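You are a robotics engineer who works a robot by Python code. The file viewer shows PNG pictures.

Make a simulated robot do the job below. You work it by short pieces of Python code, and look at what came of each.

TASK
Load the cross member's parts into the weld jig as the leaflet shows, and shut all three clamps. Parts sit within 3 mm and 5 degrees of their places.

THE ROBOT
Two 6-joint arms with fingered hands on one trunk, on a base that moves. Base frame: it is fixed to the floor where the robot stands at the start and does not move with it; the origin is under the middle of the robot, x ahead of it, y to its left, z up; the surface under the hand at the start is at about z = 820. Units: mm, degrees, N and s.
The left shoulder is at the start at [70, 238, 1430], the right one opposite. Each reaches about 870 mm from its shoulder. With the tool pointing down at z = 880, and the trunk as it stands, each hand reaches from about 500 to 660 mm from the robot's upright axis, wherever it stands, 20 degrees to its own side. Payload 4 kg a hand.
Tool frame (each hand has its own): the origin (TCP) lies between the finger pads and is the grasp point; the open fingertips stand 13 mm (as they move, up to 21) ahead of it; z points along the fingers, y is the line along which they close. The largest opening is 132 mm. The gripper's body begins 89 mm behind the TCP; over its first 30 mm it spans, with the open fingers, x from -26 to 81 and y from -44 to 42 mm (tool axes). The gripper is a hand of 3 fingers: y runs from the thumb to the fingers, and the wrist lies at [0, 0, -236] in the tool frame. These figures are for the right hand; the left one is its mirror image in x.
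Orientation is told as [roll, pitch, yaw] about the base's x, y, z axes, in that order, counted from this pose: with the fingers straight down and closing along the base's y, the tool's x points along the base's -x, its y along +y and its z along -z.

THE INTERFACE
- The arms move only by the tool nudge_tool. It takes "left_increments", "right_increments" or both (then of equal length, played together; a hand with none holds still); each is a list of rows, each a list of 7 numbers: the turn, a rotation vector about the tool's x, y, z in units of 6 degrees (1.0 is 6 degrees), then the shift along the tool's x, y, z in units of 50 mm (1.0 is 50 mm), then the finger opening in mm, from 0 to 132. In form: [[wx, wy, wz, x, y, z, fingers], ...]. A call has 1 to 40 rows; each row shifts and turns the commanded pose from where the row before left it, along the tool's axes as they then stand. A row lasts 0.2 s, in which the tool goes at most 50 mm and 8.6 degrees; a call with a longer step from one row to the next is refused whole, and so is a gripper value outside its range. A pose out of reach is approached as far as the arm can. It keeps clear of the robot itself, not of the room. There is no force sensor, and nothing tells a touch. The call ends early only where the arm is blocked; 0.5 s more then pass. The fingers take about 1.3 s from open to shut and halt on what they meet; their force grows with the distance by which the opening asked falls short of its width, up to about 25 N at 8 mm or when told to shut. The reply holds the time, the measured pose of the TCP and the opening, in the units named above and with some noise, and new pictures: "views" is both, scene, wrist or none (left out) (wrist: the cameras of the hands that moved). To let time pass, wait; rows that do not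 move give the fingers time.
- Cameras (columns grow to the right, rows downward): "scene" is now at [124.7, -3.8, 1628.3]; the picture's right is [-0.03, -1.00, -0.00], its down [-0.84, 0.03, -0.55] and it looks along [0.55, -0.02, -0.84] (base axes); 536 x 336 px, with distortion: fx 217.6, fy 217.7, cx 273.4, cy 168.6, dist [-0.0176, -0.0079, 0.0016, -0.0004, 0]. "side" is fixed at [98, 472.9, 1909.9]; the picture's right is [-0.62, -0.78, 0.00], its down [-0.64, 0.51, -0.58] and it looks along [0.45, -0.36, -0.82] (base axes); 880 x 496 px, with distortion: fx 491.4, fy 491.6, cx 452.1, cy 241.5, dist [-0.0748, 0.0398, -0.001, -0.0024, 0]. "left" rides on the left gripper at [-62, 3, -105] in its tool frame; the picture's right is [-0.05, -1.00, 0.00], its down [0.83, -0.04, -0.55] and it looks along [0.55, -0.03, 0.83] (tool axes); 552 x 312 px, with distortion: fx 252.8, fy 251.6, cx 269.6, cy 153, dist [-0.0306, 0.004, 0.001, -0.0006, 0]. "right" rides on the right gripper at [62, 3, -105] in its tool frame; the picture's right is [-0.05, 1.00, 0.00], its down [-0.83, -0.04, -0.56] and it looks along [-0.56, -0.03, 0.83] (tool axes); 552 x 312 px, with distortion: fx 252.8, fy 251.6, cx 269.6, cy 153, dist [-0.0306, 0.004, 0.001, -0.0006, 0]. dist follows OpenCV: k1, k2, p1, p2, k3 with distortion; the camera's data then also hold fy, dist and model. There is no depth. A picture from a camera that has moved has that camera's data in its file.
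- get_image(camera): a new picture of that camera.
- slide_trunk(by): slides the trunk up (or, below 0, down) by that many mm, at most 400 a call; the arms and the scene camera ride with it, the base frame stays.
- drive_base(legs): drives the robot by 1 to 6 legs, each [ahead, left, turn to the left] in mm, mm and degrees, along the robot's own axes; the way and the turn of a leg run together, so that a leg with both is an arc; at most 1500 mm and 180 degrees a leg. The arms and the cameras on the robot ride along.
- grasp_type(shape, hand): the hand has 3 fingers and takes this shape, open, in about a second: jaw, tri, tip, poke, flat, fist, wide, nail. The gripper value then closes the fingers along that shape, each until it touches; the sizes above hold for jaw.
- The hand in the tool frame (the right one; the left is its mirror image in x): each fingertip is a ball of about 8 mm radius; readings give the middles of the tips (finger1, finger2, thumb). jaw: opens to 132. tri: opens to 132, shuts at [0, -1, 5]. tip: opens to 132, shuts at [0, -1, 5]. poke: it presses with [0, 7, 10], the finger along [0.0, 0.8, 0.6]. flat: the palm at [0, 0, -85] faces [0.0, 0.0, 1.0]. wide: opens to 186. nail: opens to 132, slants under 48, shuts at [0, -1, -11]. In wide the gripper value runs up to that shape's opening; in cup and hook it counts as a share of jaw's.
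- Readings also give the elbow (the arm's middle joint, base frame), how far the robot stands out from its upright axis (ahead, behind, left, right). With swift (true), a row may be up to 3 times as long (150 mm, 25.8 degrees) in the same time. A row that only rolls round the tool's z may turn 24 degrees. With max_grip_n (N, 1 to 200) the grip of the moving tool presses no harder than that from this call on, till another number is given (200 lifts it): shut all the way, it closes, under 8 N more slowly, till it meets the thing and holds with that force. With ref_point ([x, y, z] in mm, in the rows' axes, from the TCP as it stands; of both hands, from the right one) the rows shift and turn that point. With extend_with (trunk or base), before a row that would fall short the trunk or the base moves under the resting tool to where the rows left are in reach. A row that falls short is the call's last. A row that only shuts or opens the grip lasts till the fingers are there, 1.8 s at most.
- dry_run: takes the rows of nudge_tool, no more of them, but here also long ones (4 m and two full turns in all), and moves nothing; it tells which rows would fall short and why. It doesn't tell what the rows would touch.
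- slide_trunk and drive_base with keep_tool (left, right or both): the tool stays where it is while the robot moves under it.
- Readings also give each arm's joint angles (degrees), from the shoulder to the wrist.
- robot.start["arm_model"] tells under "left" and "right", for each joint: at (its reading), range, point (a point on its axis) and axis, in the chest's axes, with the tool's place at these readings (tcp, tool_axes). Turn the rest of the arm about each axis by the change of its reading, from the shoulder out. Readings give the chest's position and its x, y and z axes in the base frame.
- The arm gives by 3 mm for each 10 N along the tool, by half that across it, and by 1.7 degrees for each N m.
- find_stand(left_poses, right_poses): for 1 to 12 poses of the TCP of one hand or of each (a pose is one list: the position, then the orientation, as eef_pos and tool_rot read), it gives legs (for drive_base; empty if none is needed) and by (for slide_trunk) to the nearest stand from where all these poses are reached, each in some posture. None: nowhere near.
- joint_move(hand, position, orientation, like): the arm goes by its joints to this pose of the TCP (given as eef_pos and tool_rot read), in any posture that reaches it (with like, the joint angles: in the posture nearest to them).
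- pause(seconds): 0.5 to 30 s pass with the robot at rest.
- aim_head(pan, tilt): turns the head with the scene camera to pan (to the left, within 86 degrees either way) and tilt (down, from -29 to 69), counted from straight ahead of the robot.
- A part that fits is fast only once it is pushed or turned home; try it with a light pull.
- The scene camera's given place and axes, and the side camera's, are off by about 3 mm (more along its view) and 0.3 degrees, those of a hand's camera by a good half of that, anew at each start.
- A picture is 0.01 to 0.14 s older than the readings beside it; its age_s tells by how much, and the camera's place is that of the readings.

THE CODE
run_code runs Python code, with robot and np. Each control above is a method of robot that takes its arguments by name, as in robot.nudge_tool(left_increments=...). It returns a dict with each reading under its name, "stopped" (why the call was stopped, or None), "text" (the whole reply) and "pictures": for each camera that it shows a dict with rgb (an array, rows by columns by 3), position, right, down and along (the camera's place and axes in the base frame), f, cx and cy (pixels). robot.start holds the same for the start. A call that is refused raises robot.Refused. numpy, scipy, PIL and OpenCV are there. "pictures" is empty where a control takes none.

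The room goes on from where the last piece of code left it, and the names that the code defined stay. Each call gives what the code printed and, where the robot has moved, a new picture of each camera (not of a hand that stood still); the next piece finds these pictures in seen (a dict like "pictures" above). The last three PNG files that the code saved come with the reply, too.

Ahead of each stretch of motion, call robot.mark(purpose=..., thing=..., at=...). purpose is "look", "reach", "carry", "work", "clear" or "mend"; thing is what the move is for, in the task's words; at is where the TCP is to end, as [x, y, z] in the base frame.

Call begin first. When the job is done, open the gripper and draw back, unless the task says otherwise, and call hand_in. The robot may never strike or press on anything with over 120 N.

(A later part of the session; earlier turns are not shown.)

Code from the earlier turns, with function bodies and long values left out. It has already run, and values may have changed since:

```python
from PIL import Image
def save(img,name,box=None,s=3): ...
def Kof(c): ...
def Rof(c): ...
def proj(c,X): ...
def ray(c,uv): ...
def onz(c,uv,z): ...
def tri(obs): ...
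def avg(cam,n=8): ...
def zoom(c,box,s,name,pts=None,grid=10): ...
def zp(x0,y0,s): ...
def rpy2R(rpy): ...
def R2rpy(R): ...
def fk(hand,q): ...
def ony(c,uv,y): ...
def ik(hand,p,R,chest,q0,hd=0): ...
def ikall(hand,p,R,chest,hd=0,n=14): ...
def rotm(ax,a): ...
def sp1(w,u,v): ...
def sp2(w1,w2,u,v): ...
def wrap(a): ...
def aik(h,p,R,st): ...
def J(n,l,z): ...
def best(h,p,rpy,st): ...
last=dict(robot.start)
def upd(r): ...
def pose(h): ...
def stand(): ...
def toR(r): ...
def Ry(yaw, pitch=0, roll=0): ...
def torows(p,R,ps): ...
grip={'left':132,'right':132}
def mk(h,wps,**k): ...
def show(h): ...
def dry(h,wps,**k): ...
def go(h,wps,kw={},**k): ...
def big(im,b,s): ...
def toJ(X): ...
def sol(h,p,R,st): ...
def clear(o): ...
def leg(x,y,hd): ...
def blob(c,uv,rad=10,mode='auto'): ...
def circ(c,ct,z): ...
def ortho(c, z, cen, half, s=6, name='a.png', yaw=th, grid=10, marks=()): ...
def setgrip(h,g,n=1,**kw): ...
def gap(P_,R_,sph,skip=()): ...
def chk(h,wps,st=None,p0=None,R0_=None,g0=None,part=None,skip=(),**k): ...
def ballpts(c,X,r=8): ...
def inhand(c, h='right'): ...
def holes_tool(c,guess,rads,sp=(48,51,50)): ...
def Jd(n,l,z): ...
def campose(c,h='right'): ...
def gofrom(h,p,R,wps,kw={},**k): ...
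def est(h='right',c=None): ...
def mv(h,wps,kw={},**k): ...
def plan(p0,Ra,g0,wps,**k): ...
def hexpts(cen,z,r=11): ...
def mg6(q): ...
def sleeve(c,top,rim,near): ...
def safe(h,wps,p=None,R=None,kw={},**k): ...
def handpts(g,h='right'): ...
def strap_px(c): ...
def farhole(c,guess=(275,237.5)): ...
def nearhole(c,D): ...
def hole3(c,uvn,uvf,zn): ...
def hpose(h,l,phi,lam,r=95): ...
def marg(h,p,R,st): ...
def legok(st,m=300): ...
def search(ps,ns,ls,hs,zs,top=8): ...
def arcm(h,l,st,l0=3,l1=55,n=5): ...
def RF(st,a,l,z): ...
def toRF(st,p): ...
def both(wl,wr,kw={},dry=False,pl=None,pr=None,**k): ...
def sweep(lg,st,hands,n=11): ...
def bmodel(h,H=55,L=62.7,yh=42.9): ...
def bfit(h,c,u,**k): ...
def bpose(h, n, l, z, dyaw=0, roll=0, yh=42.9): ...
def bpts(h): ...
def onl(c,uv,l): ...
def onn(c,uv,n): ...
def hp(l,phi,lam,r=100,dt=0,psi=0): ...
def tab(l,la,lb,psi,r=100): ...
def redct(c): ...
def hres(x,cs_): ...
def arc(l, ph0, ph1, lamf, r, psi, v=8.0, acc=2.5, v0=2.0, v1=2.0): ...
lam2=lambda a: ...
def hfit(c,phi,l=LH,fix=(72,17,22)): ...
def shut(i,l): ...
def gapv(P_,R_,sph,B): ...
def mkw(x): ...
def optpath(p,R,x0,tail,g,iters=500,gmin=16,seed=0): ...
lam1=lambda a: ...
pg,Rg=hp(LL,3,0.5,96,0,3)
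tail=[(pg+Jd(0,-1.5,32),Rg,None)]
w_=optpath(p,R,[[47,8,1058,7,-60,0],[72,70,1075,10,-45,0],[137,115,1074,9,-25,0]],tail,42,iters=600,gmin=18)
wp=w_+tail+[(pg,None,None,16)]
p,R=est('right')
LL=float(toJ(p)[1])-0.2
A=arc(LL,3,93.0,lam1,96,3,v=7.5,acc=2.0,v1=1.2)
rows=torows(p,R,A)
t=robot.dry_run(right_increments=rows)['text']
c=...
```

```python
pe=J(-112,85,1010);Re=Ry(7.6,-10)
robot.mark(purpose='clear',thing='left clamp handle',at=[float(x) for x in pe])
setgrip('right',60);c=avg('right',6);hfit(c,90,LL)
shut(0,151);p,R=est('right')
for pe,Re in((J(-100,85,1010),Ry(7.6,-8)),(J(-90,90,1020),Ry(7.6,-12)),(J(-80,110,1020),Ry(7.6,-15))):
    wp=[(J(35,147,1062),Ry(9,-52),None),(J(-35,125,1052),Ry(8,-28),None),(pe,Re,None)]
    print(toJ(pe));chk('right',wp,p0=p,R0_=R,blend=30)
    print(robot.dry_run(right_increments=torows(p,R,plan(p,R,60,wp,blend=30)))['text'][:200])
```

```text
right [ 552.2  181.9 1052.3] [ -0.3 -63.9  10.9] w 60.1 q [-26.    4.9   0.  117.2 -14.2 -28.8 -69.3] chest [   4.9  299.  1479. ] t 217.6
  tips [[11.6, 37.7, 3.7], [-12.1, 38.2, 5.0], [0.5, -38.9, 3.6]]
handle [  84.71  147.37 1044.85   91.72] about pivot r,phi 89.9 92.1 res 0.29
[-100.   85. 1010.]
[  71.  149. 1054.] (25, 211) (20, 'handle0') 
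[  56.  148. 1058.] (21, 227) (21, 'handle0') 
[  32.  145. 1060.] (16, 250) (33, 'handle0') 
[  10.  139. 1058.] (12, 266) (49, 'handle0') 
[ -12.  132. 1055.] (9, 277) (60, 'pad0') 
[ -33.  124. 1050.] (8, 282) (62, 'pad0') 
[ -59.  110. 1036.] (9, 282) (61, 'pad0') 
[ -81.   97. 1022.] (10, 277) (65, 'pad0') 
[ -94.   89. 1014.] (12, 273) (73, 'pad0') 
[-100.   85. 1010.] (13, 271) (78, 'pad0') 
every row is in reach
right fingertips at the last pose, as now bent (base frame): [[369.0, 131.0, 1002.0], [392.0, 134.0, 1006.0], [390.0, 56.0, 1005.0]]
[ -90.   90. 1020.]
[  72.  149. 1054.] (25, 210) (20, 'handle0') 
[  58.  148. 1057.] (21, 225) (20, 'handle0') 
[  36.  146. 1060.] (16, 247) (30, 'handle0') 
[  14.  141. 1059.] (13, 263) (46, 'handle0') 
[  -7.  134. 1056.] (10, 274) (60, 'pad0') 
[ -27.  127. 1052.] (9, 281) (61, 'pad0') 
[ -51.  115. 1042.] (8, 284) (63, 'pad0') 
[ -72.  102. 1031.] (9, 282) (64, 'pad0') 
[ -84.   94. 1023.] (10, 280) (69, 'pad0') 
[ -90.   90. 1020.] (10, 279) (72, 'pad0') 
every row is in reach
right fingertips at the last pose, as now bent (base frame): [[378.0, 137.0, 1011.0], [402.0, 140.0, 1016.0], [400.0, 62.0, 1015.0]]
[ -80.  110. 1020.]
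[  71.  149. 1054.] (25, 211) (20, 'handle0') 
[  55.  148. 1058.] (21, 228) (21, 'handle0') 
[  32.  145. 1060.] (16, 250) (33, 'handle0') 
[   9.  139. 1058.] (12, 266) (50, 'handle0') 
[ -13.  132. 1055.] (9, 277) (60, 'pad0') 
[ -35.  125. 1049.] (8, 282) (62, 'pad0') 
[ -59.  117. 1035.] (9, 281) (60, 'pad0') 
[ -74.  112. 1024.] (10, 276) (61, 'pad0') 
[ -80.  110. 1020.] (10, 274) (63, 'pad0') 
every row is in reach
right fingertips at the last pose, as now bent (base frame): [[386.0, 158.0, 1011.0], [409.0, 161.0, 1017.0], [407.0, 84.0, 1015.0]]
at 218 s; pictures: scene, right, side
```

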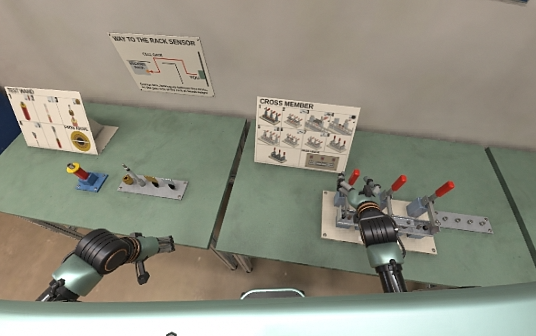

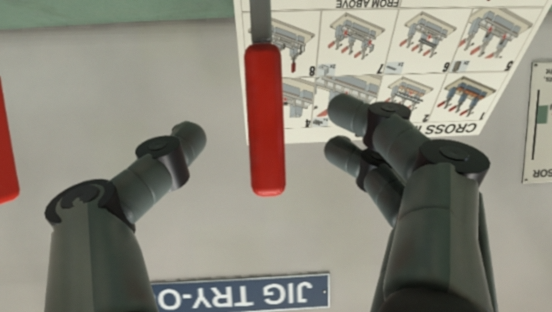

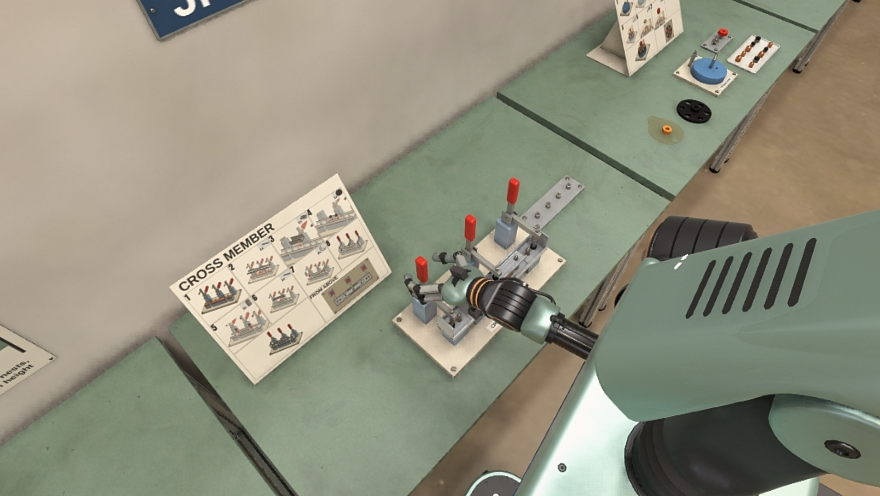

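```python
pe=J(-130,88,1000);Re=Ry(7.6,-2)
wp=[(J(38,147,1056),Ry(9,-48),None),(J(-40,125,1038),Ry(8,-20),100),(pe,Re,None)]
chk('right',wp,p0=p,R0_=R,blend=30)
robot.mark(purpose='clear',thing='weld jig',at=[float(x) for x in pe])
rows=torows(p,R,plan(p,R,60,wp,blend=30));t=robot.dry_run(right_increments=rows)['text'];print(t[:200])
if t.startswith('every'):
    upd(robot.nudge_tool(right_increments=rows,left_increments=[[0.]*6+[100.]]*len(rows)));grip['right']=grip['left']=100;show('right');show('left')
    c=avg('right',8);Image.fromarray(big(c['rgb'],(0,0,552,312),2.4)[::-1,::-1]).save('a.png')
    cs=avg('side',10);zoom(cs,(380,160,590,380),5,'b.png');cS=avg('scene',8);zoom(cS,(315,150,465,260),8,'c.png')
```

```text
[  73.  149. 1053.] (26, 208) (20, 'handle0') 
[  62.  149. 1054.] (22, 220) (19, 'handle0') 
[  45.  147. 1055.] (18, 236) (25, 'handle0') 
[  25.  143. 1053.] (15, 251) (50, 'handle0') 
[   3.  137. 1048.] (13, 261) (61, 'pad0') 
[ -18.  131. 1043.] (12, 267) (57, 'pad0') 
[ -39.  125. 1037.] (12, 269) (57, 'pad0') 
[ -73.  111. 1024.] (11, 270) (60, 'pad0') 
[-103.   99. 1011.] (12, 269) (79, 'pad0') 
[-122.   91. 1003.] (13, 268) (93, 'brL') 
[-130.   88. 1000.] (13, 268) (99, 'brL') 
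every row is in reach
right fingertips at the last pose, as now bent (base frame): [[338.0, 130.0, 993.0], [362.0, 133.0, 994.0], [360.0, 55.0, 994.0]]
right [353.8  91.4 999.2] [-0.2 -2.4  7.8] w 96.9 q [-30.4  29.2   0.  131.6  23.7 -94.9 -60.5] chest [   3.3  298.4 1479.6] t 220.8
left [175.4 706.6 991. ] [   5.8   13.  -144. ] w 99.7 q [-39.3  46.5   0.  129.8  29.  -68.5 -43.6] chest [   3.3  298.4 1479.6] t 220.8
at 221 s; pictures: scene, right, left, side, a.png, b.png, c.png
```

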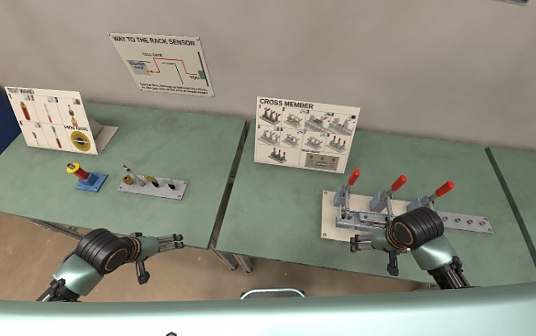

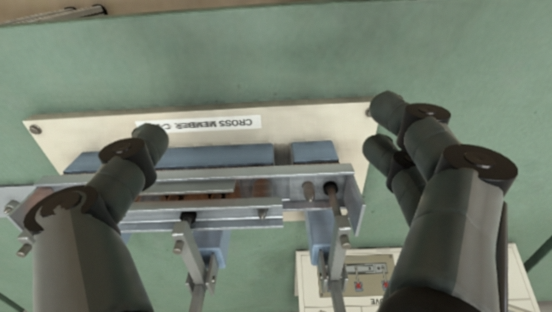

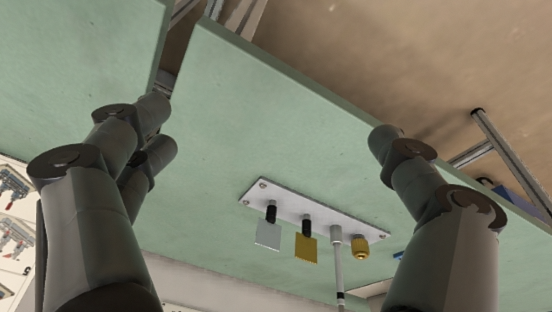

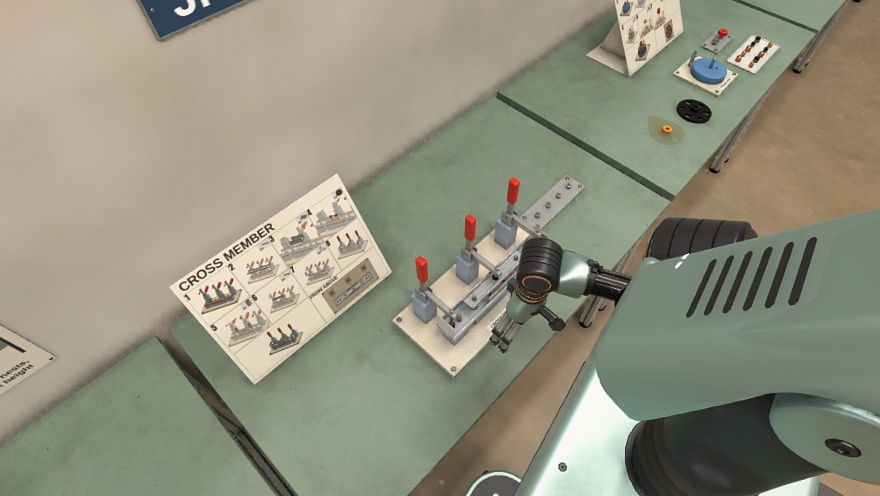

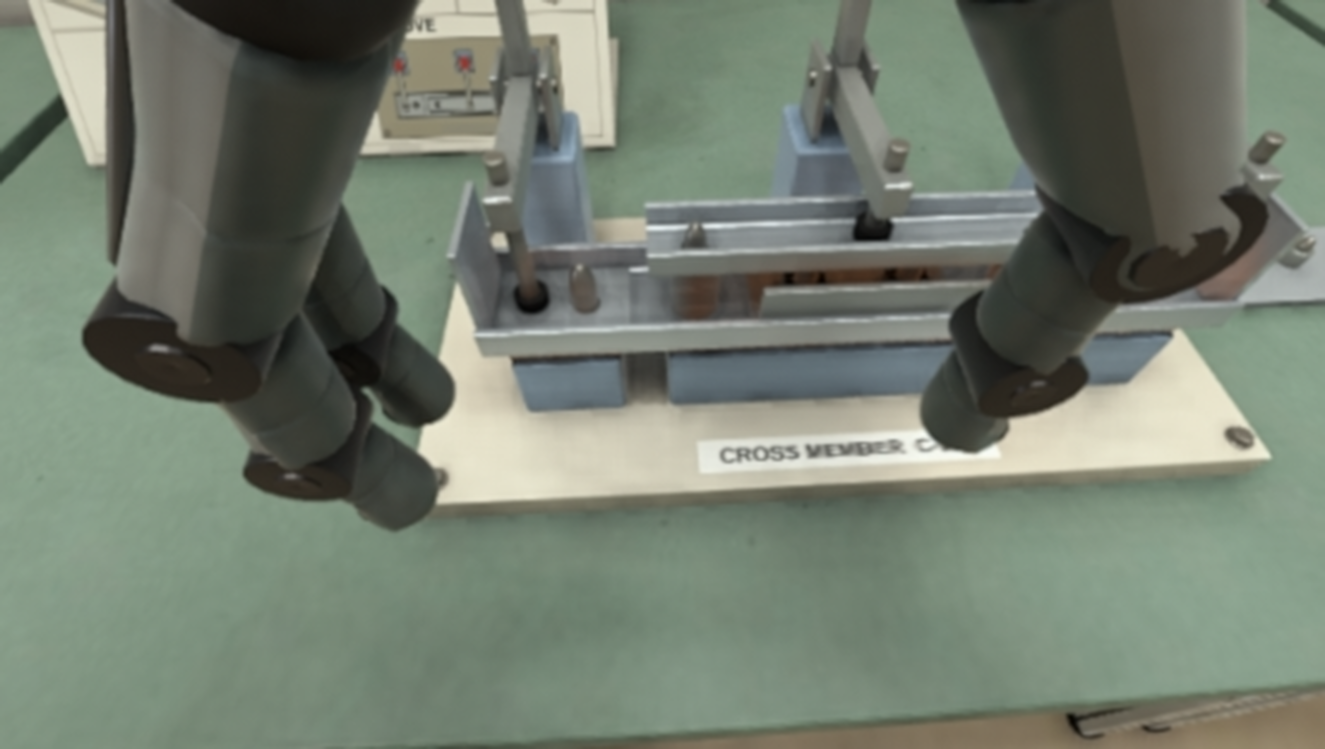

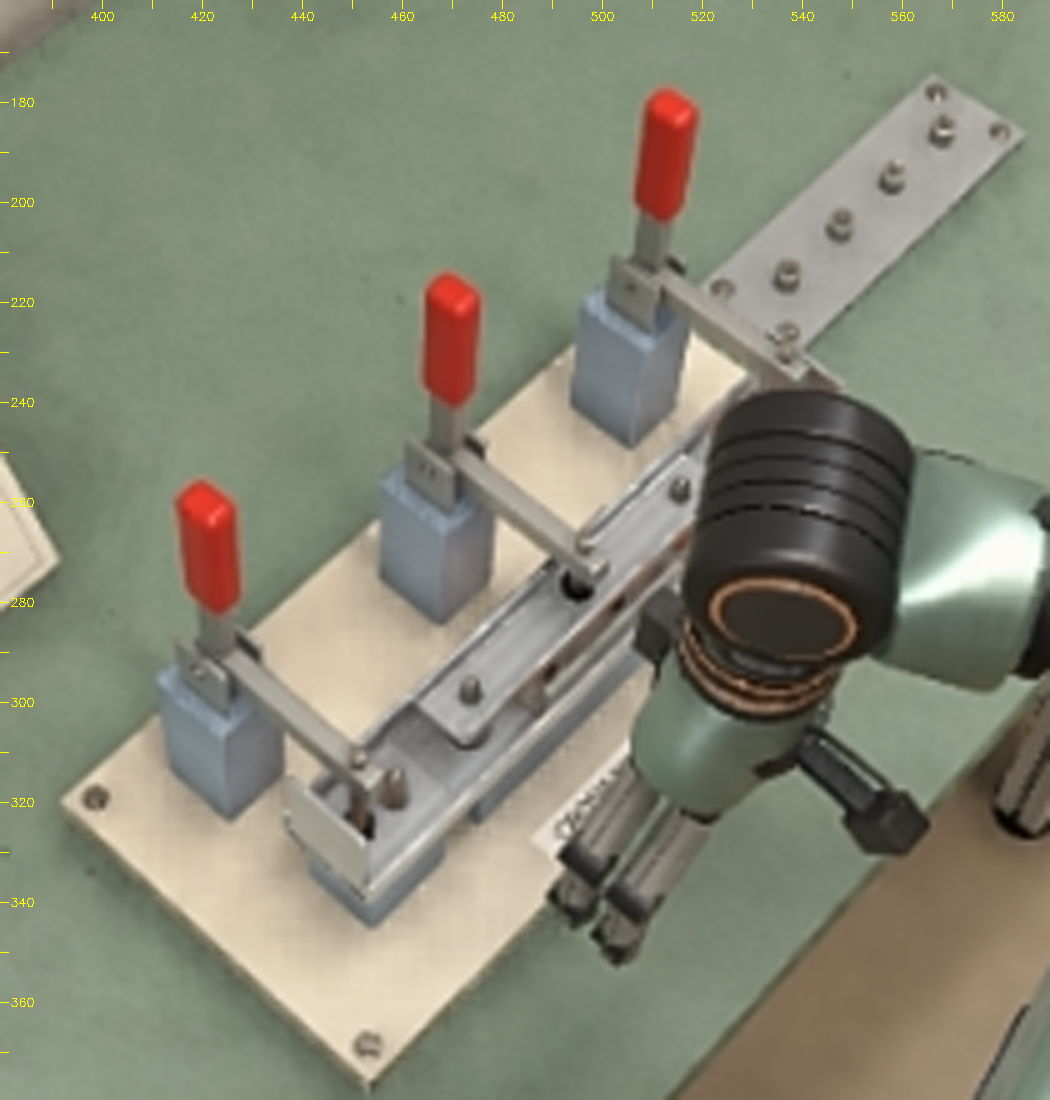

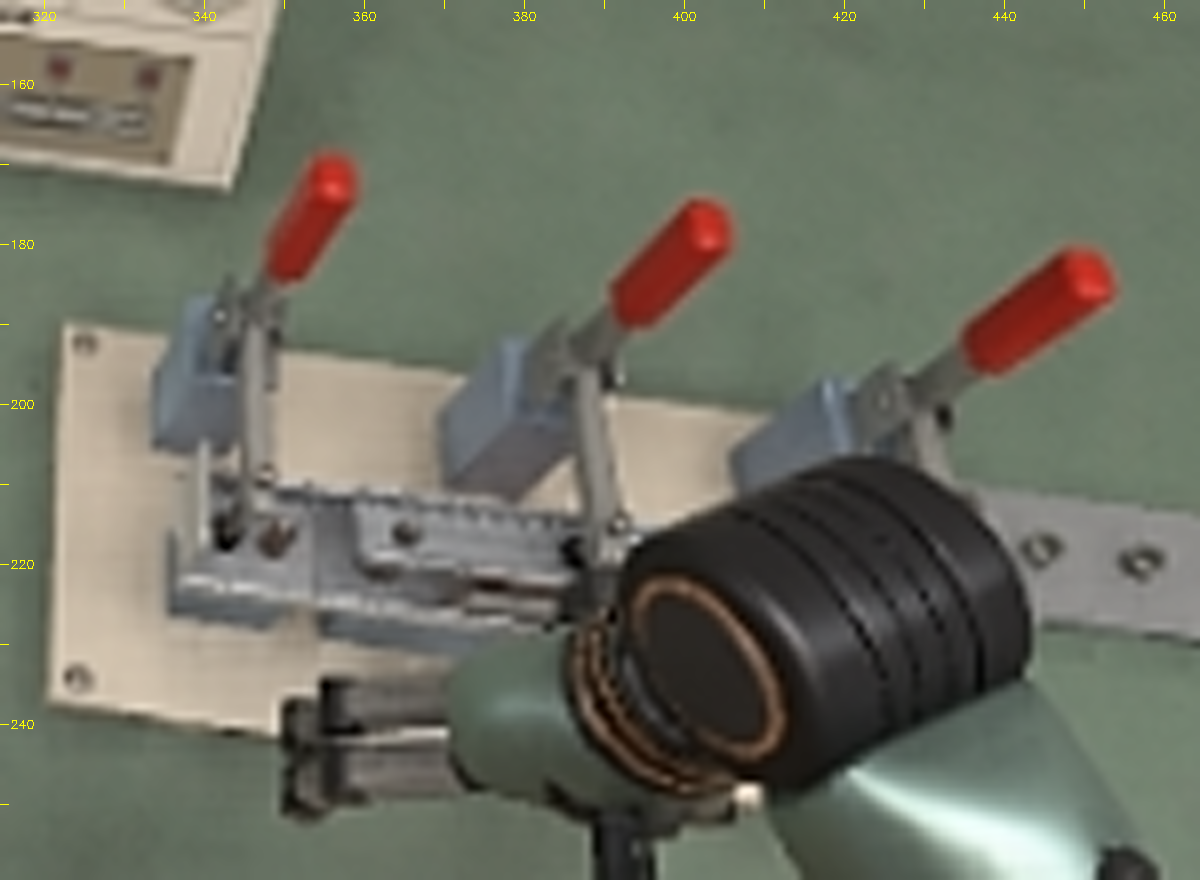

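Request:
hand_in()

```text
Handed in.
```

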